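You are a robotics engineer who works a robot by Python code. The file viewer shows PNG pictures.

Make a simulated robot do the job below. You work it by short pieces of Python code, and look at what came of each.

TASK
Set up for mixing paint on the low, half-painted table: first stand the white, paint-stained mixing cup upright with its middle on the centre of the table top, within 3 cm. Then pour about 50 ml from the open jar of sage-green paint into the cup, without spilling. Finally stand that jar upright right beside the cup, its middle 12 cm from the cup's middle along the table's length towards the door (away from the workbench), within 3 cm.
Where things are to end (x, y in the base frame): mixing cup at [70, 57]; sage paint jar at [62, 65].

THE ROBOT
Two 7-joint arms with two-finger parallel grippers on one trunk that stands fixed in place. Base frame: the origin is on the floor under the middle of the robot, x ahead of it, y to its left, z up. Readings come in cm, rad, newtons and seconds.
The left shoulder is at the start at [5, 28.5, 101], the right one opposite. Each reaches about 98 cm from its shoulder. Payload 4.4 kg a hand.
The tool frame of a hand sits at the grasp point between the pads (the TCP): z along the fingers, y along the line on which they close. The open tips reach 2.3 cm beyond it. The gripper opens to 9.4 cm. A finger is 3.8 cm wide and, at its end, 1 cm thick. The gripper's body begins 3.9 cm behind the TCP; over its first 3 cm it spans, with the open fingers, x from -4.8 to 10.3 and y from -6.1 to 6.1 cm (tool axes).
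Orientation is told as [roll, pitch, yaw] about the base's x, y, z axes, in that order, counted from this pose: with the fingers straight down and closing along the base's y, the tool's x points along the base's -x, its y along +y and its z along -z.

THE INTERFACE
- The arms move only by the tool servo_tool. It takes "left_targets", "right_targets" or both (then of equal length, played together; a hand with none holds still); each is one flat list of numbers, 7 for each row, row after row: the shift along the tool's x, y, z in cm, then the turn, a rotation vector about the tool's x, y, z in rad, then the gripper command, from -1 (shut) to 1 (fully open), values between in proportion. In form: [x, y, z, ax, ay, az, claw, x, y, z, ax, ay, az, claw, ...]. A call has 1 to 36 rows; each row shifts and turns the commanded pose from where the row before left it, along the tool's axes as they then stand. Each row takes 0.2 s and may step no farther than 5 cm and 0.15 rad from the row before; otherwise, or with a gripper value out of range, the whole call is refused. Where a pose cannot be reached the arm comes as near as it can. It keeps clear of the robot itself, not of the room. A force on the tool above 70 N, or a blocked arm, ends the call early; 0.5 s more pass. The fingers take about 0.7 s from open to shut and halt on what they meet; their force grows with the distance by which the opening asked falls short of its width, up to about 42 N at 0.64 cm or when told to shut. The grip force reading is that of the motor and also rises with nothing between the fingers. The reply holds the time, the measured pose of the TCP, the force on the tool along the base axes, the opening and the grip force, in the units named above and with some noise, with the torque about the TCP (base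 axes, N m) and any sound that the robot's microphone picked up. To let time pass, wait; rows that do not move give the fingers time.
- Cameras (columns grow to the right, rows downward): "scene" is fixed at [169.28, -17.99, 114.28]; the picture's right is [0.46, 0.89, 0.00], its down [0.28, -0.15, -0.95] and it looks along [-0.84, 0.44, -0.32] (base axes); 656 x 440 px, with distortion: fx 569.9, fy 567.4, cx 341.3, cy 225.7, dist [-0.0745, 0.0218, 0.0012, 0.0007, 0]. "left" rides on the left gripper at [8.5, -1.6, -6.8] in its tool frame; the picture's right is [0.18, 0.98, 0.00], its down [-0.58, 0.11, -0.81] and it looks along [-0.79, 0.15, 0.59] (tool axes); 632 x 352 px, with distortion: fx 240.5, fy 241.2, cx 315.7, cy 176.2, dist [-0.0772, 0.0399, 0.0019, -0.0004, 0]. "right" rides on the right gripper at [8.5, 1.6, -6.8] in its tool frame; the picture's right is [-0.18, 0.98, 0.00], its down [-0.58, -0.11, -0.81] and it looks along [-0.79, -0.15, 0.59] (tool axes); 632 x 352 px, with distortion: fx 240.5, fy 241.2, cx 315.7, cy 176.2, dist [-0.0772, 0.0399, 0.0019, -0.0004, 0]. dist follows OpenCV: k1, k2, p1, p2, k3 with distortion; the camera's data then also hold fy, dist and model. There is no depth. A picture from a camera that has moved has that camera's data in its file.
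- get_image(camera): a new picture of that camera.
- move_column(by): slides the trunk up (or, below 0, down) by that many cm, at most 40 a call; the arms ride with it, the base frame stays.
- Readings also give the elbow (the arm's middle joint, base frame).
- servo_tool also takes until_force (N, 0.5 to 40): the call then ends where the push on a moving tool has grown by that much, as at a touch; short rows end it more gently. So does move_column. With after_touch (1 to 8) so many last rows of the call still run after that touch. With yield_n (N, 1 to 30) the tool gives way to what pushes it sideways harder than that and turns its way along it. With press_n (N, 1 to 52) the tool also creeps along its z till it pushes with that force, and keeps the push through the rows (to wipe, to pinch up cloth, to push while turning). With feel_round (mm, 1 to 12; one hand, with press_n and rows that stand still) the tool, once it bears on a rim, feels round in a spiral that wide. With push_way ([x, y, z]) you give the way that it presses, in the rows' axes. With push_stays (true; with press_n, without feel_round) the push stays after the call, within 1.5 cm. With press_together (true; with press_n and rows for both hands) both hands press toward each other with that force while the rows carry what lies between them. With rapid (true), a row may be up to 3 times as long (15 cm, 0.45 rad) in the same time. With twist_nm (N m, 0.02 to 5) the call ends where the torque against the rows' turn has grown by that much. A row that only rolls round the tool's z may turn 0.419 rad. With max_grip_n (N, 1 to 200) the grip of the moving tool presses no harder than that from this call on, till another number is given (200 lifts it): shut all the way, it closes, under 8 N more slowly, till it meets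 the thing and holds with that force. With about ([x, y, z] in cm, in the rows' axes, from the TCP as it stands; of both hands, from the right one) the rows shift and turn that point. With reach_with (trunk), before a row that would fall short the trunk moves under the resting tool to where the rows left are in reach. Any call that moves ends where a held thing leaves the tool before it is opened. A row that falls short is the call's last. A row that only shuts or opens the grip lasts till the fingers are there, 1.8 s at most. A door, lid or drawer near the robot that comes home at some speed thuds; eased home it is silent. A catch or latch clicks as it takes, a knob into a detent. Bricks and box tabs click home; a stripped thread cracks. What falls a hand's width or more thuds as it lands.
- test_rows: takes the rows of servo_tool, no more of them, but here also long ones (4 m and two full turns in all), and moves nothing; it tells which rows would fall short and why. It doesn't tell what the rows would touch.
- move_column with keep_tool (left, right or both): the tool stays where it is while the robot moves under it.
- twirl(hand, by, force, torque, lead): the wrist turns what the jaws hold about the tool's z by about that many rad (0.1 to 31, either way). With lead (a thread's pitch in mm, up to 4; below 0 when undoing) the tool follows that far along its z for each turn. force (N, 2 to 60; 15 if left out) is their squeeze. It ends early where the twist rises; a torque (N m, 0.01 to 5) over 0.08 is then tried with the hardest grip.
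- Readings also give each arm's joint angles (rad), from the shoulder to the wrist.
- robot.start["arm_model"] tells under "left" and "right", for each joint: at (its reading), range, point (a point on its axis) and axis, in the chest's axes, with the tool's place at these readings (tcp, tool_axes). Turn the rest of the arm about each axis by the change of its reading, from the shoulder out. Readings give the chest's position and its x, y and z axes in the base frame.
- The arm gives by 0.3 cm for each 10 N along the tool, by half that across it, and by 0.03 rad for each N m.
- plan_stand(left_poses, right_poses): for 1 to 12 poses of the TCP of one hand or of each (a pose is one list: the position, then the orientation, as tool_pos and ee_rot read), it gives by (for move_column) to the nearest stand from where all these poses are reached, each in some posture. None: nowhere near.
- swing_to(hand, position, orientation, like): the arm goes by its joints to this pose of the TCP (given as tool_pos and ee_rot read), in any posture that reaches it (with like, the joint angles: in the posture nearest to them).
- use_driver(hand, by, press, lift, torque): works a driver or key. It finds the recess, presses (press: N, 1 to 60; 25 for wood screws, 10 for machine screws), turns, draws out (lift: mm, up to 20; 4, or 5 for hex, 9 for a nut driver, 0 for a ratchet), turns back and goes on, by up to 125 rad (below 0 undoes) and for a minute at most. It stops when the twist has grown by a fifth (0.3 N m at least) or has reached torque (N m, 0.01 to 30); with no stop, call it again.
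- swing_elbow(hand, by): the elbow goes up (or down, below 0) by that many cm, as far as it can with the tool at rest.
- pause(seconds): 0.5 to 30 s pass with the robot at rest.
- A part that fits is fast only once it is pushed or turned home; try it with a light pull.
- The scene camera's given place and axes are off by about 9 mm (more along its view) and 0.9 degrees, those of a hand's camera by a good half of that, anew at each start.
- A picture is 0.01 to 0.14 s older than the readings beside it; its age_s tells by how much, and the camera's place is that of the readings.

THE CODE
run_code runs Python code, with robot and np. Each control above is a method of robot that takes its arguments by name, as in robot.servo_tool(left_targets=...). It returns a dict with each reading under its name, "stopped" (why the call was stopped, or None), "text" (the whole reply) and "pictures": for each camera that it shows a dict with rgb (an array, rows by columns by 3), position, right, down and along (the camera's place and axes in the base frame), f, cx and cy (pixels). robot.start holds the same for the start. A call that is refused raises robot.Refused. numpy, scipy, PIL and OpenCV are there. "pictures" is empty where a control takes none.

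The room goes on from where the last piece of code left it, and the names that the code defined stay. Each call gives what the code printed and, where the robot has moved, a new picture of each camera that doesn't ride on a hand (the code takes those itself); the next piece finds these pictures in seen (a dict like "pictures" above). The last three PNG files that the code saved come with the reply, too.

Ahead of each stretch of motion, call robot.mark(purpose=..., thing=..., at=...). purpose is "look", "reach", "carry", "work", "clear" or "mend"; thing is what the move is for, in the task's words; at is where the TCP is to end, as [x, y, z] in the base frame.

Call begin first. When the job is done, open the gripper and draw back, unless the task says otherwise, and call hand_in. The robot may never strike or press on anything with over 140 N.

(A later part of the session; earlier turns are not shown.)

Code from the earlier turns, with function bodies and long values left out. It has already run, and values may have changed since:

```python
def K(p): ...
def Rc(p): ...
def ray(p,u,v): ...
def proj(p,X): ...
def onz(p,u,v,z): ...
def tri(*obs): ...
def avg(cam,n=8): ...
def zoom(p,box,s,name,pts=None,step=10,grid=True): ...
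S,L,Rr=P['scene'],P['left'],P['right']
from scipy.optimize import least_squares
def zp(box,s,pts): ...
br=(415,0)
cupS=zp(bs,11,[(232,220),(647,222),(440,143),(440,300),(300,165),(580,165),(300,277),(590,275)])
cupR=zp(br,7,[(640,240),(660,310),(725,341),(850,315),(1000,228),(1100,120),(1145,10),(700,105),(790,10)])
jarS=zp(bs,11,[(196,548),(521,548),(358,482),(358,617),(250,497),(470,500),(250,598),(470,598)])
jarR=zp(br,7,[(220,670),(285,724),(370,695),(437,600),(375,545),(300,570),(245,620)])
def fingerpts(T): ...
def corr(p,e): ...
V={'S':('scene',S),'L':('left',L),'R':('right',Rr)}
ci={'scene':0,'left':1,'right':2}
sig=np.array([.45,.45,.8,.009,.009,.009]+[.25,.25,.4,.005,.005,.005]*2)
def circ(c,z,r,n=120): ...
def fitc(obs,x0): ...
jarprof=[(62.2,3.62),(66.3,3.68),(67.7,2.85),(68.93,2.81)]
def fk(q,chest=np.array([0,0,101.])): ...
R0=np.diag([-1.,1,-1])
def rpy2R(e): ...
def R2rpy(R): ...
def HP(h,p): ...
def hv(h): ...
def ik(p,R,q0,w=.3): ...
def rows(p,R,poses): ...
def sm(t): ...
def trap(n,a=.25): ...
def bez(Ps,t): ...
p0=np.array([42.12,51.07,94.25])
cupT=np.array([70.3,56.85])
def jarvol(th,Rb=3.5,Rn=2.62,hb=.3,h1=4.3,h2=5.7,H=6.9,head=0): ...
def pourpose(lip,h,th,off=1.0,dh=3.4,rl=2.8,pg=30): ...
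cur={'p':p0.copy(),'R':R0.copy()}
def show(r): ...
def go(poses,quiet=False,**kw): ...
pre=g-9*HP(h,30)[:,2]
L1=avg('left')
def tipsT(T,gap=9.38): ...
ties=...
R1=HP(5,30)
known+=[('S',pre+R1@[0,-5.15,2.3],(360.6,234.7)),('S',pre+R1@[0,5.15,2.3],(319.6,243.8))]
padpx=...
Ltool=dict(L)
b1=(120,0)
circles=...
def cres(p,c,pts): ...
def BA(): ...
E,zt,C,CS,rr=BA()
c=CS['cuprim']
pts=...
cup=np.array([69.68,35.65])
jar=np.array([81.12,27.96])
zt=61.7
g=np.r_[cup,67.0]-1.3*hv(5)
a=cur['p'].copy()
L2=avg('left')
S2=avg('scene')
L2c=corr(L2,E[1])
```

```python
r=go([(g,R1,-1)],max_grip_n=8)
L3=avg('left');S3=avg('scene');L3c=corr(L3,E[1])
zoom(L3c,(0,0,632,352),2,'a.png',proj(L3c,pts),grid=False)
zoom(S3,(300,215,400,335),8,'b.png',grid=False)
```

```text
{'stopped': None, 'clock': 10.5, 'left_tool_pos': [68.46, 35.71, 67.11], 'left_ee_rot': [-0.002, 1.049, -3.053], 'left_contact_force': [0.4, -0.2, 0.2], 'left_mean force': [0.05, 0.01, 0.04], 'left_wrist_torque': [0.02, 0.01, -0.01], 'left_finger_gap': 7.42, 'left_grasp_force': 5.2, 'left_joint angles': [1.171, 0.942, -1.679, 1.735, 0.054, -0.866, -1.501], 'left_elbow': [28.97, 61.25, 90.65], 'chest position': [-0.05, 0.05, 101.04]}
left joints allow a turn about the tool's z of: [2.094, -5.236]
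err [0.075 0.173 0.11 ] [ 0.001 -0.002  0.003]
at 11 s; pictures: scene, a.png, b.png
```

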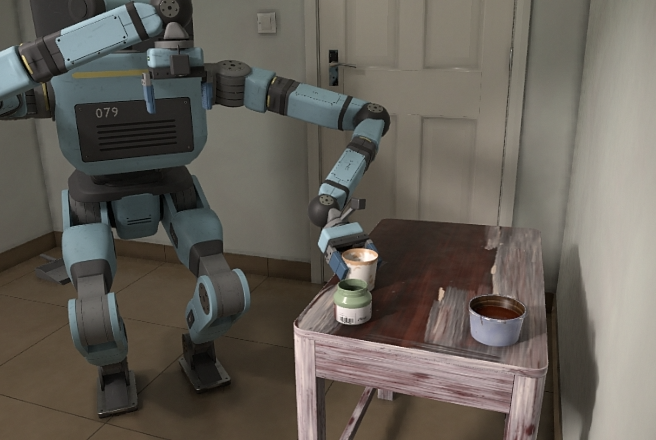

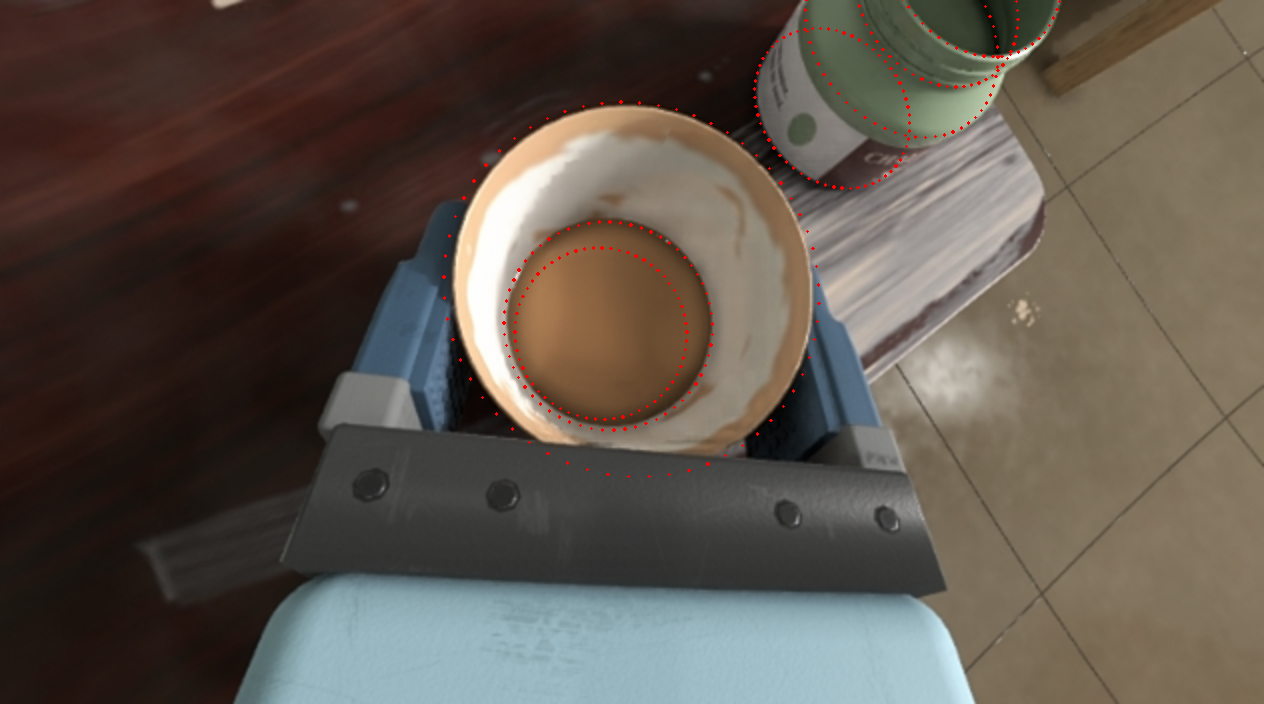

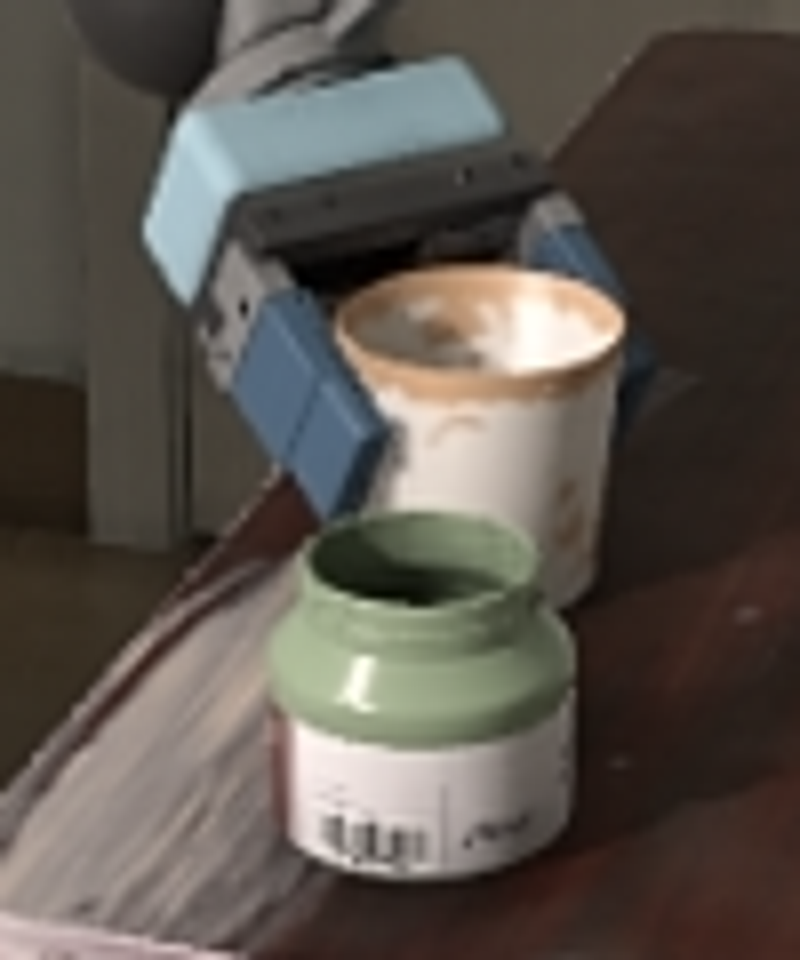

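```python
g2=np.r_[cupT,67.0]-1.3*hv(10)
robot.mark(purpose='carry',thing='mixing cup',at=[float(x) for x in g2])
e=g2+[0,0,.8]
poses=[(bez([g,g+[0,0,4],g+[0,3,5],e+[0,-3,4],e+[0,0,3],e],t),HP(5+5*t,30),-1) for t in trap(18,.3)]
r=go(poses)
L4=avg('left');S4=avg('scene');L4c=corr(L4,E[1])
pp=np.vstack([circ(cupT,69.2+.8,3.92,60),circ(cupT,zt+.8,3.1,60)])
zoom(L4c,(0,0,632,352),2,'a.png',proj(L4c,pp),grid=False)
zoom(S4,(380,190,490,300),8,'b.png',proj(C['S'],pp),grid=False)
```

```text
{'stopped': None, 'clock': 14.3, 'left_tool_pos': [69.01, 56.52, 67.78], 'left_ee_rot': [0.001, 1.045, -2.968], 'left_contact_force': [0.2, -0.3, -1.4], 'left_wrist_torque': [0.03, 0.03, -0.02], 'left_finger_gap': 7.31, 'left_grasp_force': 8.7, 'left_joint angles': [1.185, 1.175, -1.672, 1.539, 0.12, -0.515, -1.557], 'left_elbow': [21.71, 66.68, 93.94], 'chest position': [-0.0, -0.01, 100.9]}
left joints allow a turn about the tool's z of: [2.094, -6.283]
err [-0.01  -0.104 -0.02 ] [-0.001  0.002 -0.002]
at 14 s; pictures: scene, a.png, b.png
```

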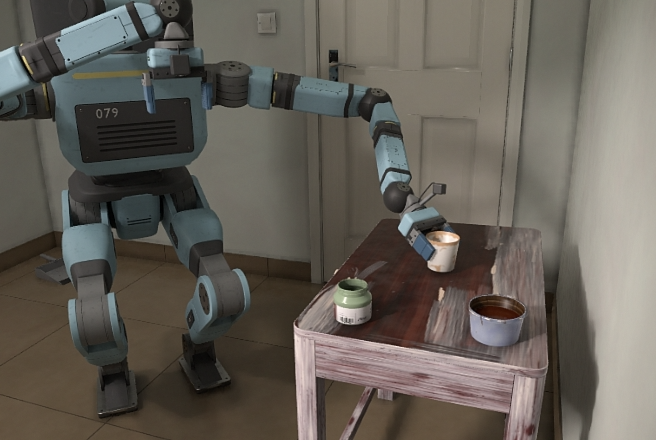

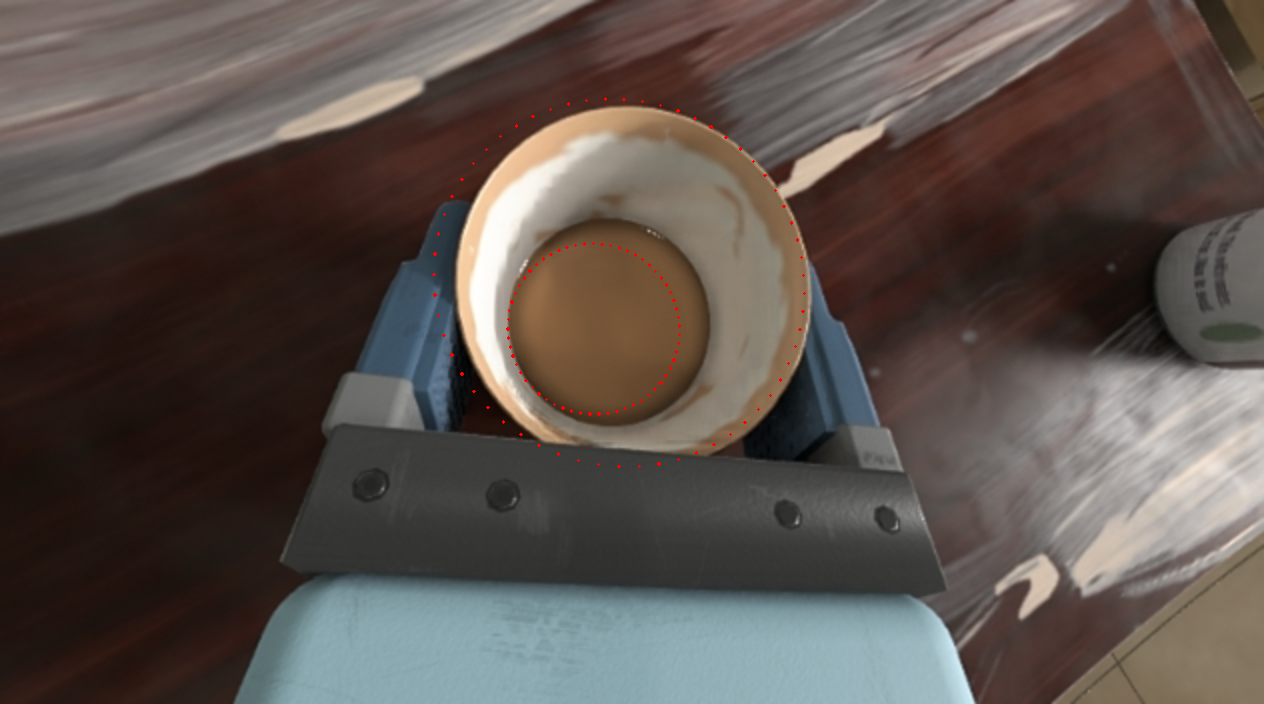

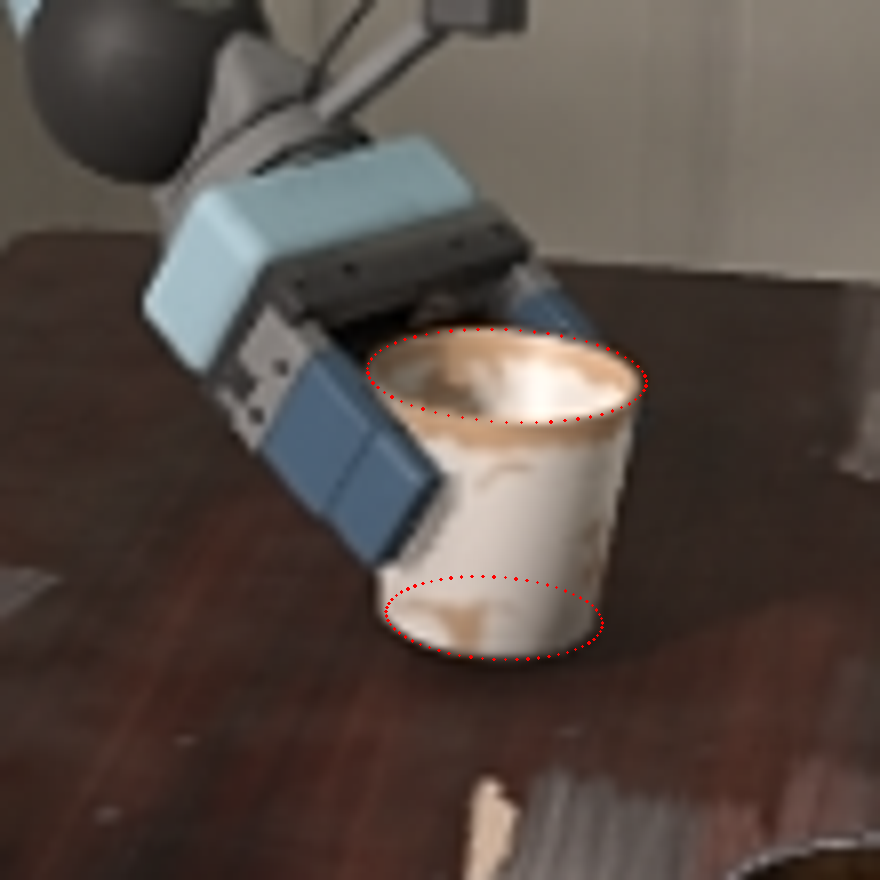

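```python
R2=HP(10,30)
r=go([(e+[0,0,-d],R2,-1) for d in (.25,.45,.6,.75,.9)],until_force=2.5)
```

```text
{'stopped': "stopped in row 5 (left hand): the force on the tool changed by as much as was asked; the commanded pose now lies on the row's line, as far along as the tool got", 'clock': 16.0, 'left_tool_pos': [68.94, 56.67, 67.09], 'left_ee_rot': [-0.001, 1.045, -2.968], 'left_contact_force': [0.6, 0.9, 0.2], 'left_wrist_torque': [0.02, -0.01, -0.01], 'left_finger_gap': 7.31, 'left_grasp_force': 7.9, 'left_joint angles': [1.169, 1.169, -1.665, 1.529, 0.096, -0.51, -1.538], 'left_elbow': [21.68, 66.44, 93.43], 'chest position': [-0.01, -0.01, 100.9]}
left joints allow a turn about the tool's z of: [2.094, -6.283]
stopped in row 5 (left hand): the force on the tool changed by as much as was asked; the commanded pose now lies on the row's line, as far along as the tool got
err [-0.08   0.046  0.19 ] [ 0.     0.002 -0.   ]
at 16 s; pictures: scene
```

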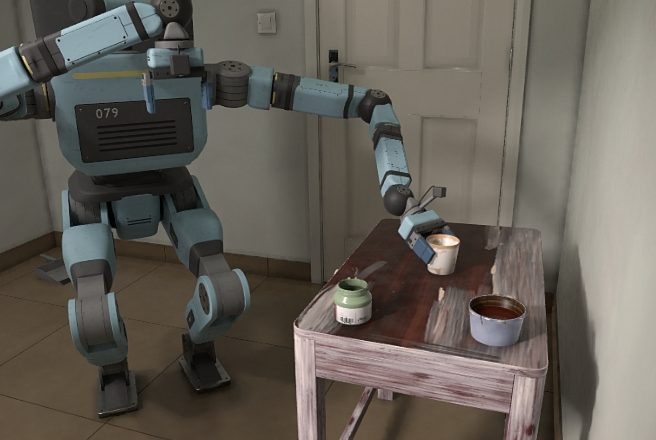

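```python
cur['p']=e+[0,0,-.72];cur['R']=R2
from scipy.interpolate import CubicSpline
def path(W,n,a=.25):
    W=np.array(W,float);s=np.r_[0,np.cumsum(np.linalg.norm(np.diff(W,axis=0),axis=1)**.6)]
    cs=CubicSpline(s/s[-1],W,bc_type='natural');t=trap(n,a);return cs(t),t
def box(x,y,z,n=6): return np.array(np.meshgrid(np.linspace(*x,n),np.linspace(*y,n),np.linspace(*z,n))).reshape(3,-1).T
def handpts(gap=9.4):
    return np.vstack([box((-1.9,1.9),(s*gap/2,s*(gap/2+1.3)),(-3.9,2.3)) for s in(-1,1)]+[box((-4.8,3),(-6.1,6.1),(-7,-3.9),12),box((3,10.3),(-4,4),(-10,-5),8),box((-5,5),(-5,5),(-20,-7),8)])
def dcyl(X,c,z0,z1,r0,r1):
    rr_=np.linalg.norm(X[:,:2]-c[:2],axis=1)-np.interp(X[:,2],[z0,z1],[r0,r1]);dz=X[:,2]-z1
    return np.where((rr_>0)&(dz>0),np.hypot(rr_,dz),np.maximum(rr_,dz)).min()
a=cur['p'].copy()
robot.mark(purpose='clear',thing='mixing cup',at=[float(x) for x in a-8*R2[:,2]])
r=go([(a,R2,1)])
L5=avg('left');S5=avg('scene');L5c=corr(L5,E[1])
pp=np.vstack([circ(cupT,69.2,3.92,60),circ(cupT,zt,3.1,60)])
zoom(L5c,(200,35,440,245),5,'a.png',proj(L5c,pp),step=20)
hj=0;Rj=HP(hj,30);gj=np.r_[jar,zt+3.5]-1.0*hv(hj);prej=gj-8*Rj[:,2]
Pp,t=path([a,a-4*R2[:,2],a-8*R2[:,2]+[0,-.3,0],[61,48,73],[64,35,73],prej-3*Rj[:,2]+[0,.5,0],prej],22)
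poses=[(p,HP(10-10*sm((u-.3)/.6),30),1) for p,u in zip(Pp,t)]
for p,R,_ in poses:
    X=handpts()@R.T+p;print(p,round(dcyl(X,cupT,zt,69.2,3.1,3.95),2),round(dcyl(X,jar,zt,68.7,3.7,3.7),2))
```

```text
{'stopped': None, 'clock': 16.5, 'left_tool_pos': [68.93, 56.67, 67.08], 'left_ee_rot': [-0.001, 1.045, -2.968], 'left_contact_force': [0.4, 0.4, 0.3], 'left_mean force': [-0.19, -0.13, 0.03], 'left_wrist_torque': [0.0, -0.03, 0.03], 'left_finger_gap': 9.42, 'left_grasp_force': 0.1, 'left_joint angles': [1.168, 1.169, -1.665, 1.529, 0.096, -0.51, -1.538], 'left_elbow': [21.68, 66.44, 93.43], 'chest position': [-0.01, -0.01, 100.9]}
left joints allow a turn about the tool's z of: [2.094, -6.283]
err [-0.09   0.046  0.   ] [ 0.     0.002 -0.   ]
[68.874 56.592 67.168] 0.82 20.97
[68.436 56.495 67.431] 0.8 21.03
[67.701 56.341 67.87 ] 0.79 21.16
[66.645 56.152 68.489] 0.79 21.41
[65.214 55.99  69.299] 1.35 21.93
[63.44  55.763 70.291] 2.56 22.68
[62.025 54.934 71.209] 3.81 22.87
[61.244 53.104 71.989] 4.34 22.0
[60.973 50.511 72.61 ] 4.86 20.39
[61.022 47.494 73.062] 5.55 18.46
[61.271 44.33  73.334] 6.81 16.55
[61.778 41.151 73.422] 8.55 14.75
[62.626 38.066 73.321] 10.55 13.05
[63.898 35.182 73.027] 12.61 11.41
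[65.631 32.613 72.54 ] 14.61 9.72
[67.628 30.497 71.894] 16.44 7.92
[69.625 28.976 71.135] 17.93 6.32
[71.074 28.273 70.459] 18.63 5.17
[72.047 28.044 69.913] 18.86 4.33
[72.691 27.982 69.518] 18.91 3.75
[73.067 27.965 69.28 ] 18.89 3.41
[73.192 27.96  69.2  ] 18.89 3.31
at 17 s; pictures: scene, a.png
```

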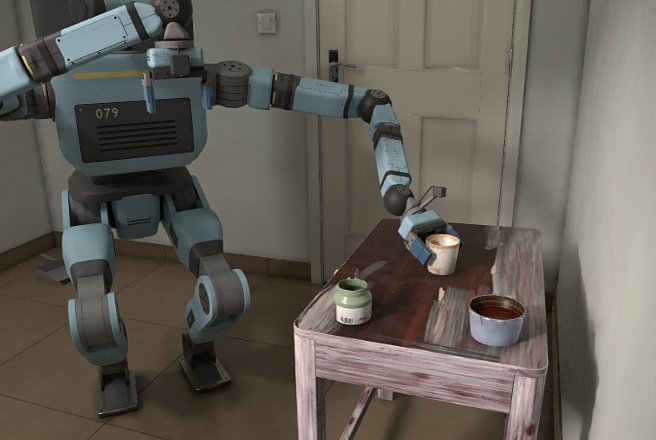

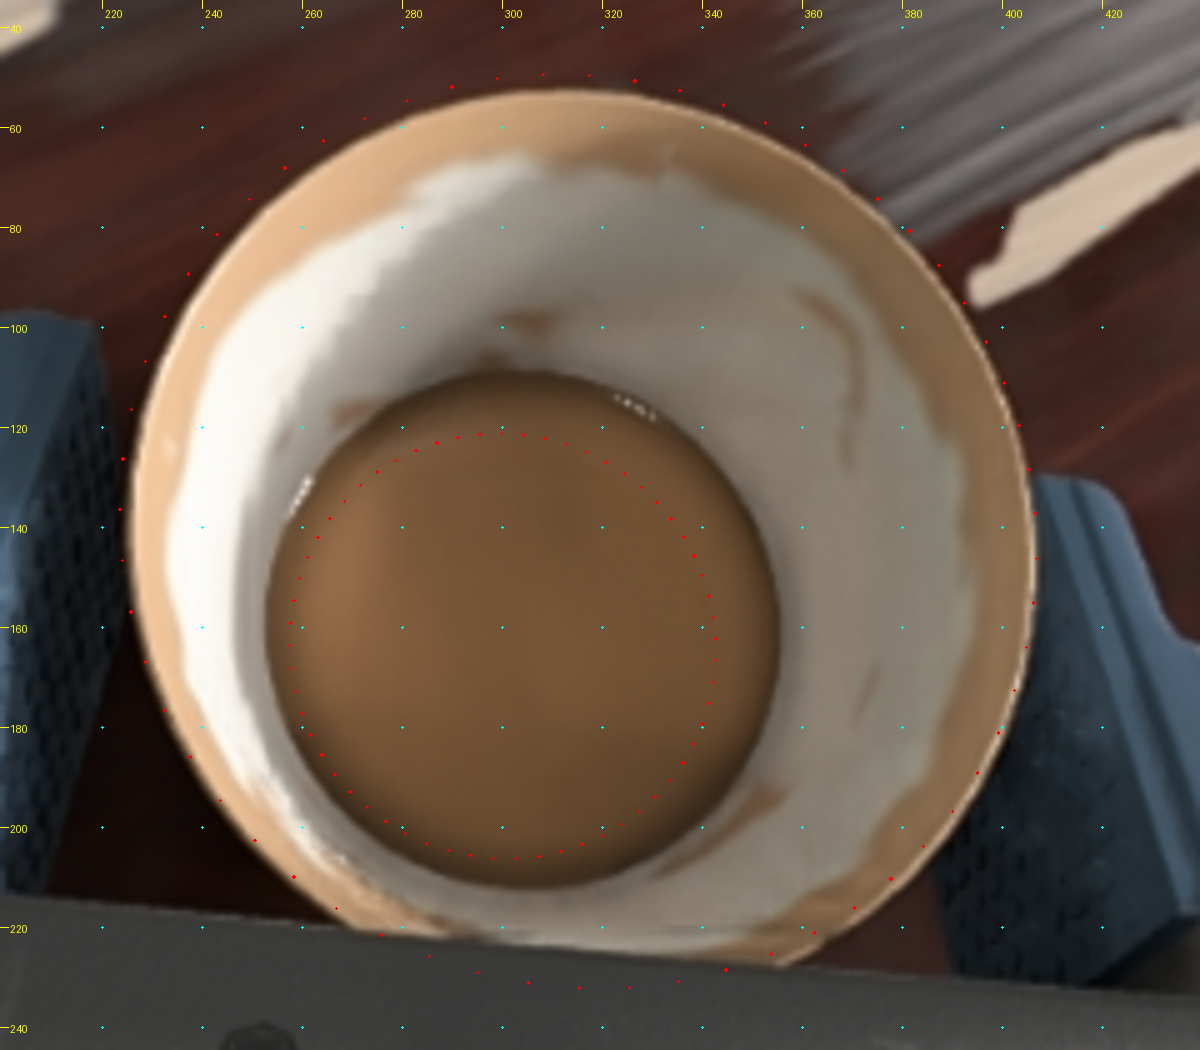

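```python
print(robot.test_rows(left_targets=rows(cur['p'],cur['R'],poses))['text'])
robot.mark(purpose='reach',thing='sage paint jar',at=[float(x) for x in gj])
r=go(poses)
L6=avg('left');S6=avg('scene');L6c=corr(L6,E[1])
jp=np.vstack([circ(jar,z-62+zt,r_,60) for z,r_ in jarprof])
zoom(L6c,(0,0,632,352),2,'a.png',proj(L6c,jp),grid=False)
zoom(L6c,(240,0,390,150),7,'b.png')
zoom(S6,(300,215,480,335),7,'c.png',proj(C['S'],np.vstack([pp,jp])),grid=False)
```

```text
every row is in reach
{'stopped': None, 'clock': 21.1, 'left_tool_pos': [73.22, 27.96, 69.24], 'left_ee_rot': [-0.006, 1.051, 3.138], 'left_contact_force': [-0.7, 0.7, -0.3], 'left_wrist_torque': [0.0, -0.03, 0.0], 'left_finger_gap': 9.42, 'left_grasp_force': 0.0, 'left_joint angles': [1.206, 0.782, -1.635, 1.635, 0.147, -0.855, -1.623], 'left_elbow': [34.16, 56.63, 89.3], 'chest position': [-0.01, -0.01, 100.87]}
left joints allow a turn about the tool's z of: [2.094, -4.538]
err [0.028 0.    0.04 ] [ 0.003 -0.004  0.002]
at 21 s; pictures: scene, a.png, b.png, c.png
```

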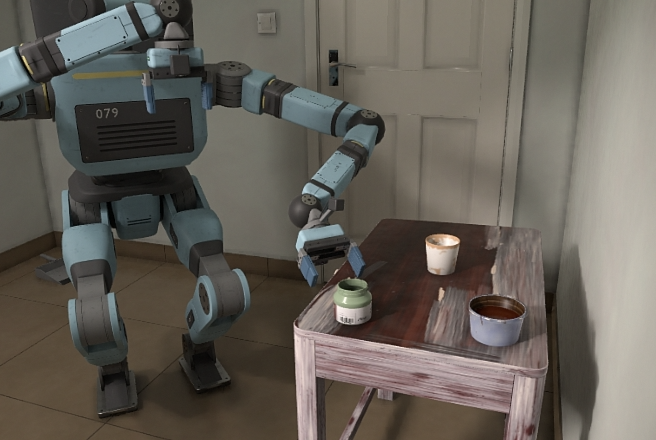

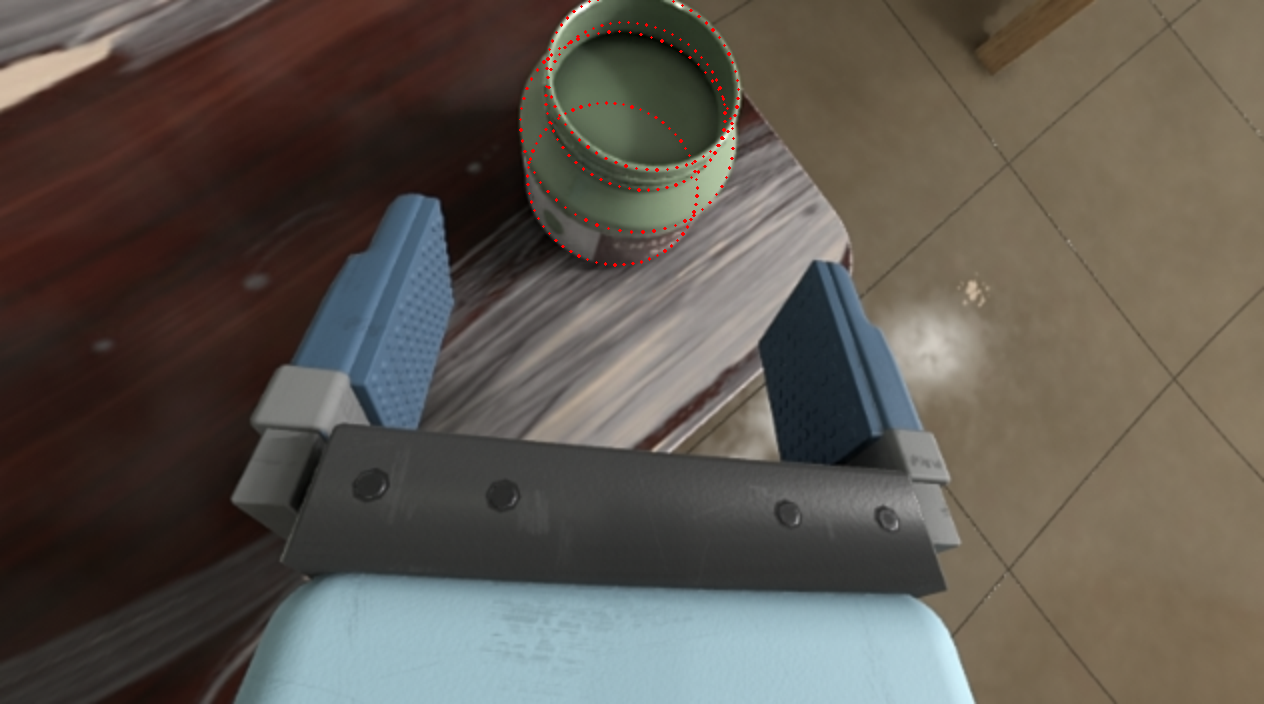

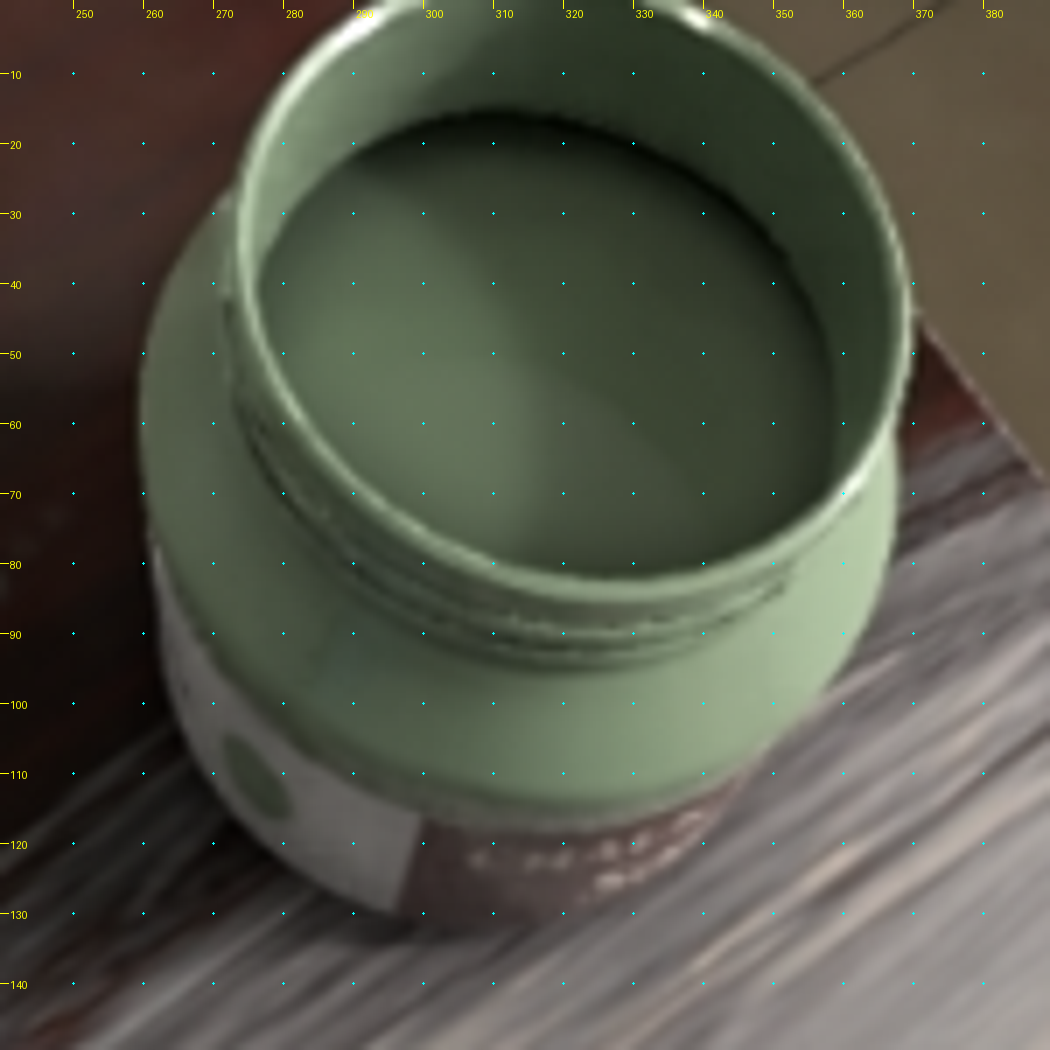

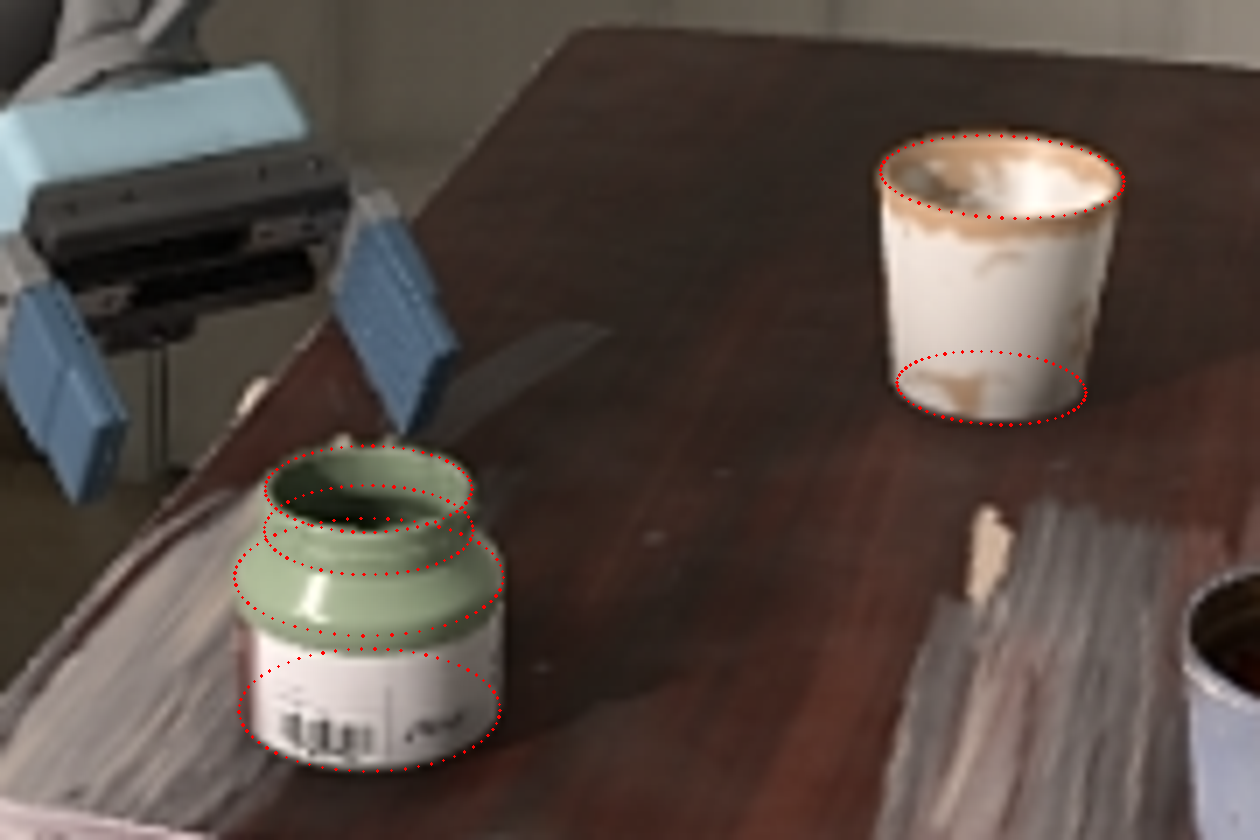

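```python
a=cur['p'].copy()
r=go([(a+(gj-a)*t,Rj,1) for t in trap(8,.4)])
L7=avg('left');L7c=corr(L7,E[1])
assert r['stopped'] is None and np.linalg.norm(r['left_contact_force'])<4
r=go([(gj,Rj,-1)],max_grip_n=20)
Tg=(np.array(r['left_tool_pos']),rpy2R(r['left_ee_rot']))
L8=avg('left');S8=avg('scene');L8c=corr(L8,E[1])
zoom(L8c,(0,0,632,352),2,'a.png',proj(L8c,jp),grid=False)
zoom(L8c,(215,60,415,240),6,'b.png')
zoom(S8,(300,235,400,335),8,'c.png',proj(C['S'],jp),grid=False)
```

```text
{'stopped': None, 'clock': 23.1, 'left_tool_pos': [80.1, 27.95, 65.26], 'left_ee_rot': [-0.006, 1.051, 3.138], 'left_contact_force': [0.3, 0.1, -0.1], 'left_wrist_torque': [-0.05, 0.02, 0.01], 'left_finger_gap': 9.42, 'left_grasp_force': 0.0, 'left_joint angles': [1.197, 0.637, -1.655, 1.33, 0.154, -0.695, -1.623], 'left_elbow': [37.54, 52.02, 87.97], 'chest position': [-0.01, -0.01, 100.87]}
left joints allow a turn about the tool's z of: [2.094, -4.014]
err [-0.02 -0.01  0.06] [ 0.003 -0.004  0.002]
{'stopped': None, 'clock': 24.7, 'left_tool_pos': [80.06, 27.9, 65.27], 'left_ee_rot': [-0.004, 1.051, -3.142], 'left_contact_force': [0.1, 0.6, 0.6], 'left_mean force': [0.1, -0.05, -0.01], 'left_wrist_torque': [-0.04, 0.02, -0.03], 'left_finger_gap': 7.3, 'left_grasp_force': 17.2, 'left_joint angles': [1.197, 0.637, -1.655, 1.33, 0.152, -0.695, -1.621], 'left_elbow': [37.54, 52.02, 87.97], 'chest position': [-0.01, -0.01, 100.87]}
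left joints allow a turn about the tool's z of: [2.094, -4.014]
err [-0.06 -0.06  0.07] [ 0.002 -0.004  0.003]
at 25 s; pictures: scene, a.png, b.png, c.png
```

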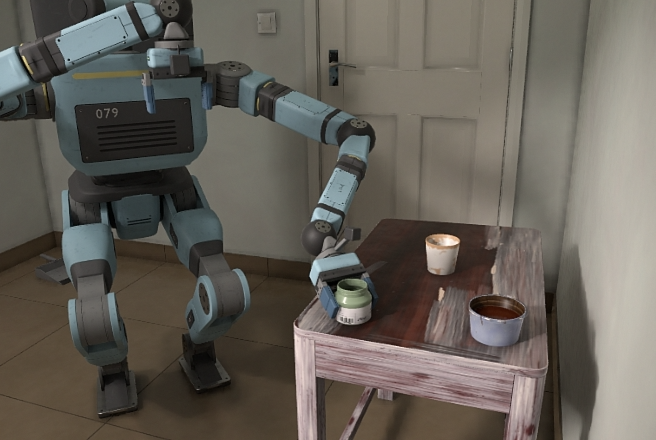

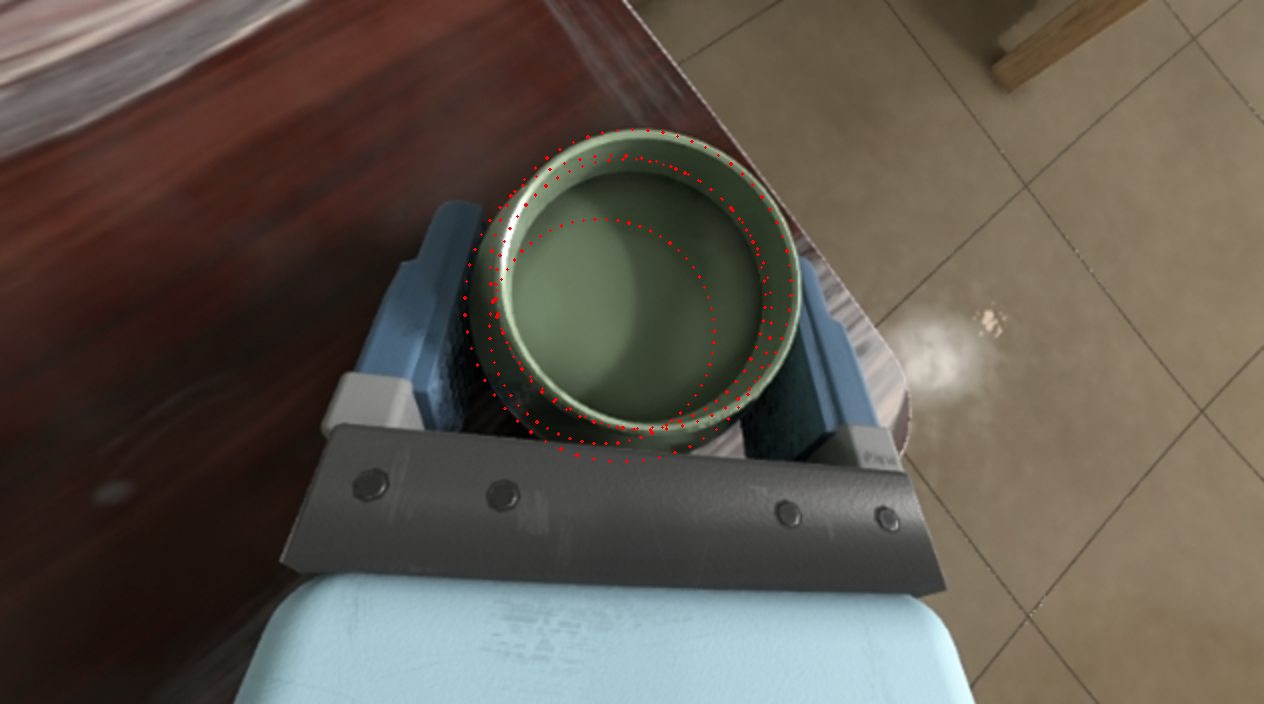

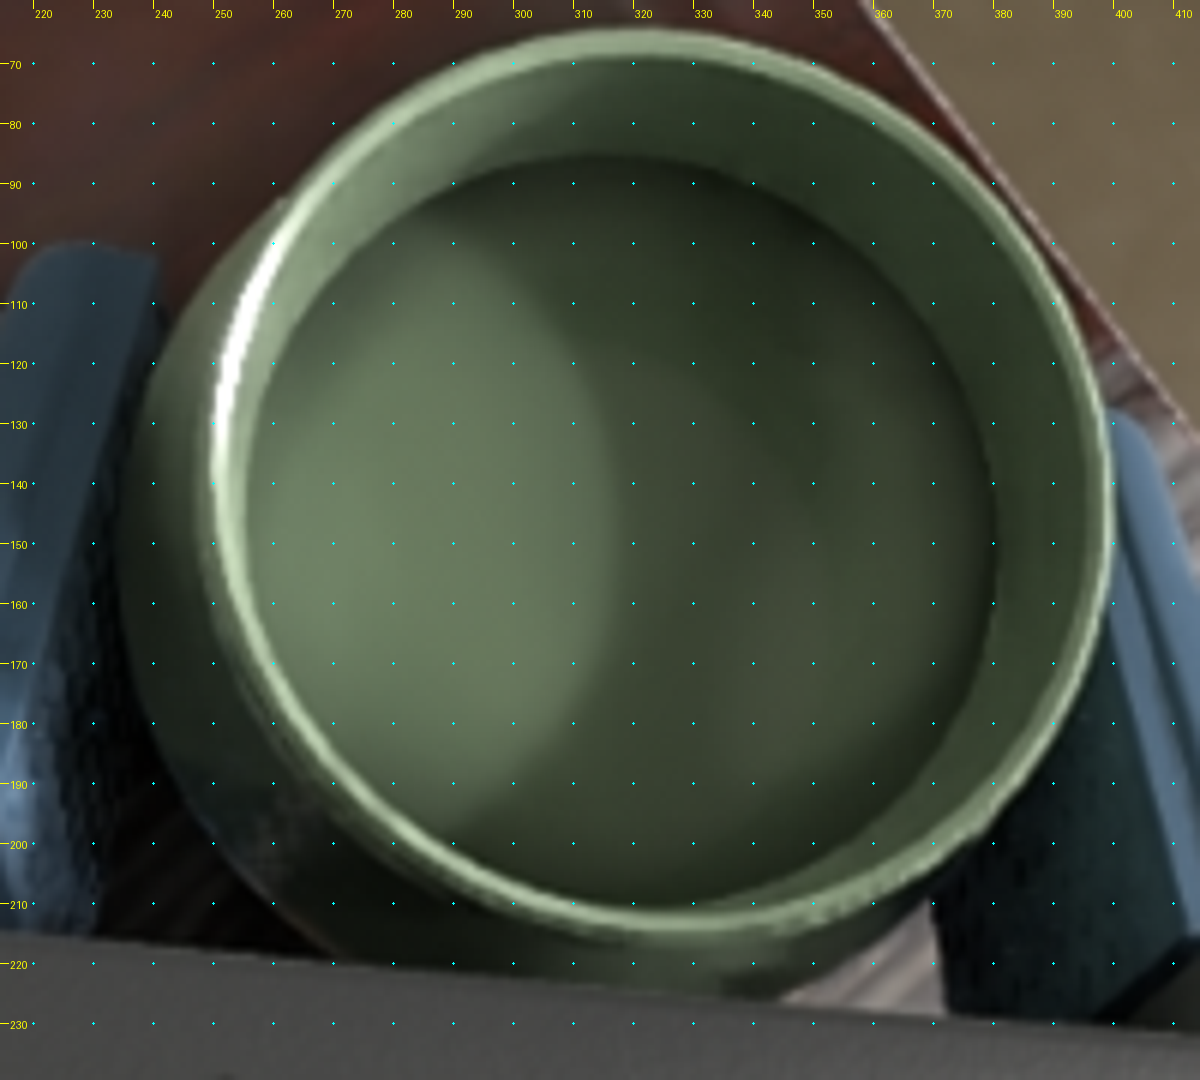

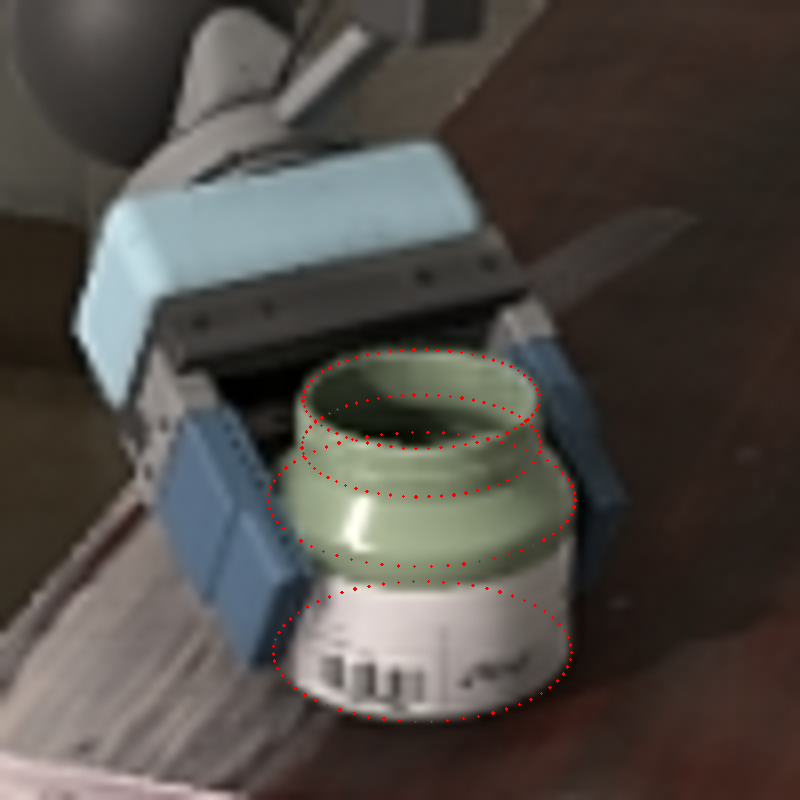

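```python
def fitc2(obs,x0):
    r=least_squares(lambda c:np.concatenate([cres(p,c,q) for p,q in obs]),x0);return r.x,np.round(r.fun,1)
b8=(215,60);b6=(240,0)
print('shadow',fitc2([(L8c,[(297,102),(310,118),(317,145),(314,170),(300,191),(290,198)]),(L6c,[(298,27),(307,38),(314,52),(316,65),(313,77)])],[81,30,66,2.6]))
print('rim out',fitc2([(L8c,zp(b8,6,[(630,28),(400,90),(255,262),(211,470),(280,720),(450,875),(690,932),(950,850),(1080,660),(1114,490),(1050,260),(860,85)])),(L6c,zp(b6,7,[(350,0),(265,110),(237,230),(290,420),(420,548),(600,598),(780,553),(890,430),(912,310),(860,150),(720,5)]))],[81,28,68.6,2.8]))
print('rim in',fitc2([(L8c,zp(b8,6,[(630,56),(410,112),(290,250),(292,700),(460,860),(690,911),(1070,650),(1100,490),(1038,272),(855,105)])),(L6c,zp(b6,7,[(283,112),(254,230),(302,405),(430,533),(600,579),(772,538),(897,310),(850,160),(700,20)]))],[81,28,68.6,2.8]))
print('neck low',fitc2([(L8c,zp(b8,6,[(600,152),(400,212),(275,360),(247,500),(800,205),(950,370),(997,540),(950,750),(830,865)])),(L6c,zp(b6,7,[(265,265),(350,158),(500,108),(680,158),(800,280),(835,400)]))],[81,28,67.4,2.6]))
print('jar rim S,L8',fitc2([(L8c,zp(b8,6,[(630,28),(400,90),(255,262),(211,470),(280,720),(450,875),(690,932),(950,850),(1080,660),(1114,490),(1050,260),(860,85)])),(C['S'],jarS)],[81,28,68.6,2.8]))
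b5=(200,35)
rim5=zp(b5,5,[(570,89),(350,148),(200,295),(129,530),(190,770),(350,915),(800,958),(960,790),(1036,560),(985,350),(800,152)])
fill5=zp(b5,5,[(510,369),(360,432),(283,540),(266,620),(310,765),(420,865),(530,889),(690,830),(770,700),(780,620),(740,485),(620,395)])
for z in(69.0,69.2,69.4):
    rr_=least_squares(lambda c:cres(L5c,np.array([c[0],c[1],z,c[2]]),rim5),[70,57,4]);print('cuprim',z,rr_.x,rr_.fun.std())
for z in(64,64.3,64.6,64.9,65.2):
    rr_=least_squares(lambda c:cres(L5c,np.array([c[0],c[1],z,c[2]]),fill5),[70,57,3]);print('fill',z,rr_.x,rr_.fun.std())
```

```text
shadow (array([81.058, 30.852, 65.715,  3.102]), array([ 0. ,  1. ,  0.8,  1.8,  0.8, -0.8,  0.6, -1.2, -1.6, -1.3, -1.7]))
rim out (array([81.116, 27.845, 68.717,  2.826]), array([-0.8, -0.3, -2. , -2.3, -0.3, -0.4, -0.7,  1.2, -0.1,  0.8,  1.3,
       -0.1,  3.3,  1.9,  1.5,  1.6,  1.8,  0.6, -0.8, -1.4, -1.5, -1.3,
        0.7]))
rim in (array([81.088, 27.838, 68.717,  2.693]), array([-1.4, -0. , -1.8, -0.2, -0.1, -1.1,  0.7,  1.5,  1.8,  0.1,  2.2,
        1.6,  1.1,  1.1, -0.3, -1.4, -1.6, -1.2, -0.2]))
neck low (array([81.013, 27.86 , 67.378,  2.693]), array([ 0.7,  0.5, -0.4, -1.9,  0.9, -0.2,  0. ,  1.4,  0.5,  1.4,  0.9,
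        0.2, -1. , -1.6, -2.1]))
jar rim S,L8 (array([81.127, 27.796, 68.675,  2.831]), array([-0.3,  0.7, -0.6, -0.8,  0.9,  0.3, -0.6,  0.7, -0.9,  0.1,  0.7,
       -0.2, -0.8,  0.6, -0.2,  0. , -0.2,  0.1, -0.4,  0.3]))
cuprim 69.0 [70.263 56.769  3.954] 1.1070700214055065
cuprim 69.2 [70.202 56.794  3.874] 1.1070700217488814
cuprim 69.4 [70.142 56.818  3.793] 1.1070700216014064
fill 64 [70.211 56.766  3.274] 0.5173895165122416
fill 64.3 [70.152 56.791  3.208] 0.5173895165525317
fill 64.6 [70.092 56.815  3.141] 0.5173895165043595
fill 64.9 [70.033 56.84   3.075] 0.5173895165576124
fill 65.2 [69.974 56.865  3.009] 0.5173895165806238
at 25 s; pictures: none, as the robot has not moved
```

```python
cupP=np.array([70.2,56.8]);hp=20
# jar in the tool frame
jb=np.array([81.13,27.85,zt])
prof=[(h_,np.interp(h_,[0,.3,4.3,5.7,6.95],[3.4,3.68,3.68,2.9,2.85])) for h_ in np.linspace(0,6.95,36)]
JW=np.vstack([circ(jb,zt+h_,r_,48) for h_,r_ in prof]+[circ(jb,zt,r_,48) for r_ in(1,2,3)])
JT=(JW-Tg[0])@Tg[1]
lipT=(jb+[2.8,0,6.97]-Tg[0])@Tg[1];print(lipT)
def pp_(th,z,back=1.2):
    R=HP(hp,30+th);return np.r_[cupP,z]-back*hv(hp)-R@lipT,R
def clr(p,R): return min(dcyl(JT@R.T+p,cupP,zt,69.25,3.1,3.95),dcyl(handpts(7.3)@R.T+p,cupP,zt,69.25,3.1,3.95))
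tab=[]
for th in range(15,80,5):
    z=78
    while clr(*pp_(th,z))>.8: z-=.05
    tab.append((th,round(z,2)))
print(tab)
def lipz(th): return float(np.interp(th,[15,28,35,42,50,58,70],[77.1,76.6,75.9,74.7,73.7,73.0,72.3]))
def pour(th): return pp_(th,lipz(th))
pe,Re=pour(28);print(pe)
Pp,t=path([gj,gj+[-.4,.3,3],[75,35,72],[67,46,74.6],pe+[-.3,-2.2,.3],pe],28,.3)
poses=[(p,HP(hp*sm((u-.12)/.7),30+28*sm((u-.5)/.5)),-1) for p,u in zip(Pp,t)]
for p,R,_ in poses: print(p,round(np.degrees(np.arcsin(-R[2,2]))-30,1),round(clr(p,R),2))
print(robot.test_rows(left_targets=rows(cur['p'],cur['R'],poses+[(*pour(x),-1) for x in(40,50,60,70)]))['text'])
```

```text
[4.873 0.055 1.67 ]
[(15, 76.9), (20, 76.75), (25, 76.6), (30, 76.3), (35, 75.85), (40, 75.05), (45, 74.3), (50, 73.7), (55, 73.2), (60, 72.75), (65, 72.35), (70, 72.0), (75, 71.7)]
[64.339 54.725 75.434]
[80.118 27.954 65.276] -0.0 19.17
[80.114 27.936 65.503] -0.0 19.16
[80.103 27.911 65.88 ] -0.0 19.15
[80.076 27.895 66.403] -0.0 19.13
[80.008 27.929 67.061] -0.0 19.03
[79.847 28.1   67.829] -0.0 18.79
[79.498 28.561 68.667] -0.0 18.26
[78.874 29.449 69.531] -0.0 17.4
[77.941 30.805 70.379] -0.0 16.17
[76.819 32.431 71.114] -0.0 14.65
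[75.566 34.212 71.751] -0.0 13.07
[74.243 36.035 72.306] -0.0 11.65
[72.888 37.85  72.792] -0.0 10.28
[71.528 39.653 73.227] -0.0 8.3
[70.188 41.444 73.626] 0.8 6.55
[68.893 43.222 74.004] 3.0 5.16
[67.667 44.986 74.379] 6.3 4.29
[66.537 46.735 74.764] 10.2 3.37
[65.545 48.445 75.145] 14.4 2.6
[64.752 50.065 75.469] 18.6 2.16
[64.265 51.393 75.666] 22.0 1.9
[64.049 52.423 75.733] 24.6 1.69
[64.03  53.194 75.701] 26.3 1.47
[64.103 53.769 75.626] 27.3 1.28
[64.196 54.193 75.547] 27.8 1.1
[64.274 54.49  75.485] 28.0 0.99
[64.322 54.666 75.447] 28.0 0.94
[64.339 54.725 75.434] 28.0 0.92
every row is in reach
at 25 s; pictures: scene
```

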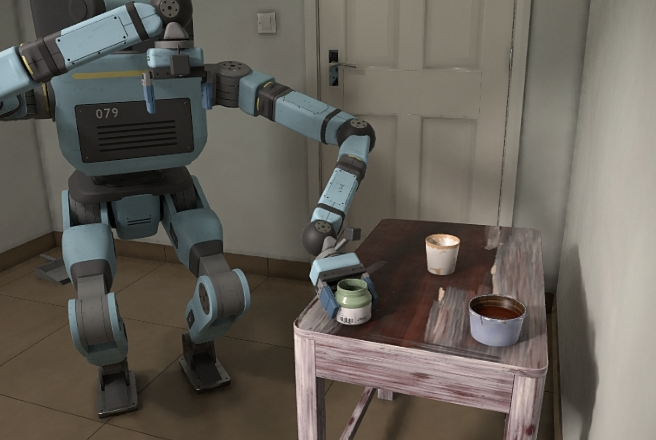

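```python
pe,Re=pour(22)
Pp,t=path([gj,gj+[-.4,.3,3],[75,35,72],[67,46,74.4],pe+[-.1,-2.2,.2],pe],26,.3)
poses=[(p,HP(hp*sm((u-.12)/.7),30+22*sm((u-.6)/.4)),-1) for p,u in zip(Pp,t)]
print(min(clr(p,R) for p,R,_ in poses));assert min(clr(p,R) for p,R,_ in poses)>.7
robot.mark(purpose='carry',thing='sage paint jar',at=[float(x) for x in pe])
r=go(poses)
w0=robot.pause(seconds=2.5);show(w0)
def look(tag):
    Lx=corr(avg('left',4),E[1]);Sx=avg('scene',4);PIC[tag]=(Lx,Sx)
    cp=np.vstack([circ(cupP,69.2,3.88,60),circ(cupP,64.15,3.24,60)])
    zoom(Lx,(0,0,632,352),2,'a.png',proj(Lx,cp),grid=False)
    zoom(Lx,(215,20,415,230),5,'b.png')
    zoom(Sx,(380,160,490,290),8,'c.png',grid=False)
PIC={};look(22)
```

```text
0.9014193723485704
{'stopped': None, 'clock': 30.4, 'left_tool_pos': [64.38, 54.79, 75.2], 'left_ee_rot': [0.003, 0.665, -2.788], 'left_contact_force': [-0.5, -0.3, -1.6], 'left_wrist_torque': [0.0, -0.02, -0.01], 'left_finger_gap': 7.31, 'left_grasp_force': 17.5, 'left_joint angles': [1.368, 1.25, -1.63, 1.721, 0.867, -0.941, -2.039], 'left_elbow': [19.99, 67.6, 97.53], 'chest position': [0.01, 0.0, 100.85]}
left joints allow a turn about the tool's z of: [1.047, -5.236]
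err [-0.099  0.014  0.054] [-0.002 -0.002  0.003]
{'stopped': None, 'clock': 32.9, 'left_tool_pos': [64.39, 54.79, 75.21], 'left_ee_rot': [0.003, 0.665, -2.788], 'left_contact_force': [-0.7, 0.6, -2.6], 'left_mean force': [-0.03, -0.1, -2.22], 'left_wrist_torque': [-0.02, -0.02, -0.01], 'left_finger_gap': 7.31, 'left_grasp_force': 17.4, 'left_joint angles': [1.368, 1.25, -1.63, 1.721, 0.867, -0.941, -2.039], 'left_elbow': [19.99, 67.6, 97.53], 'chest position': [0.01, 0.0, 100.85]}
at 33 s; pictures: scene, a.png, b.png, c.png
```

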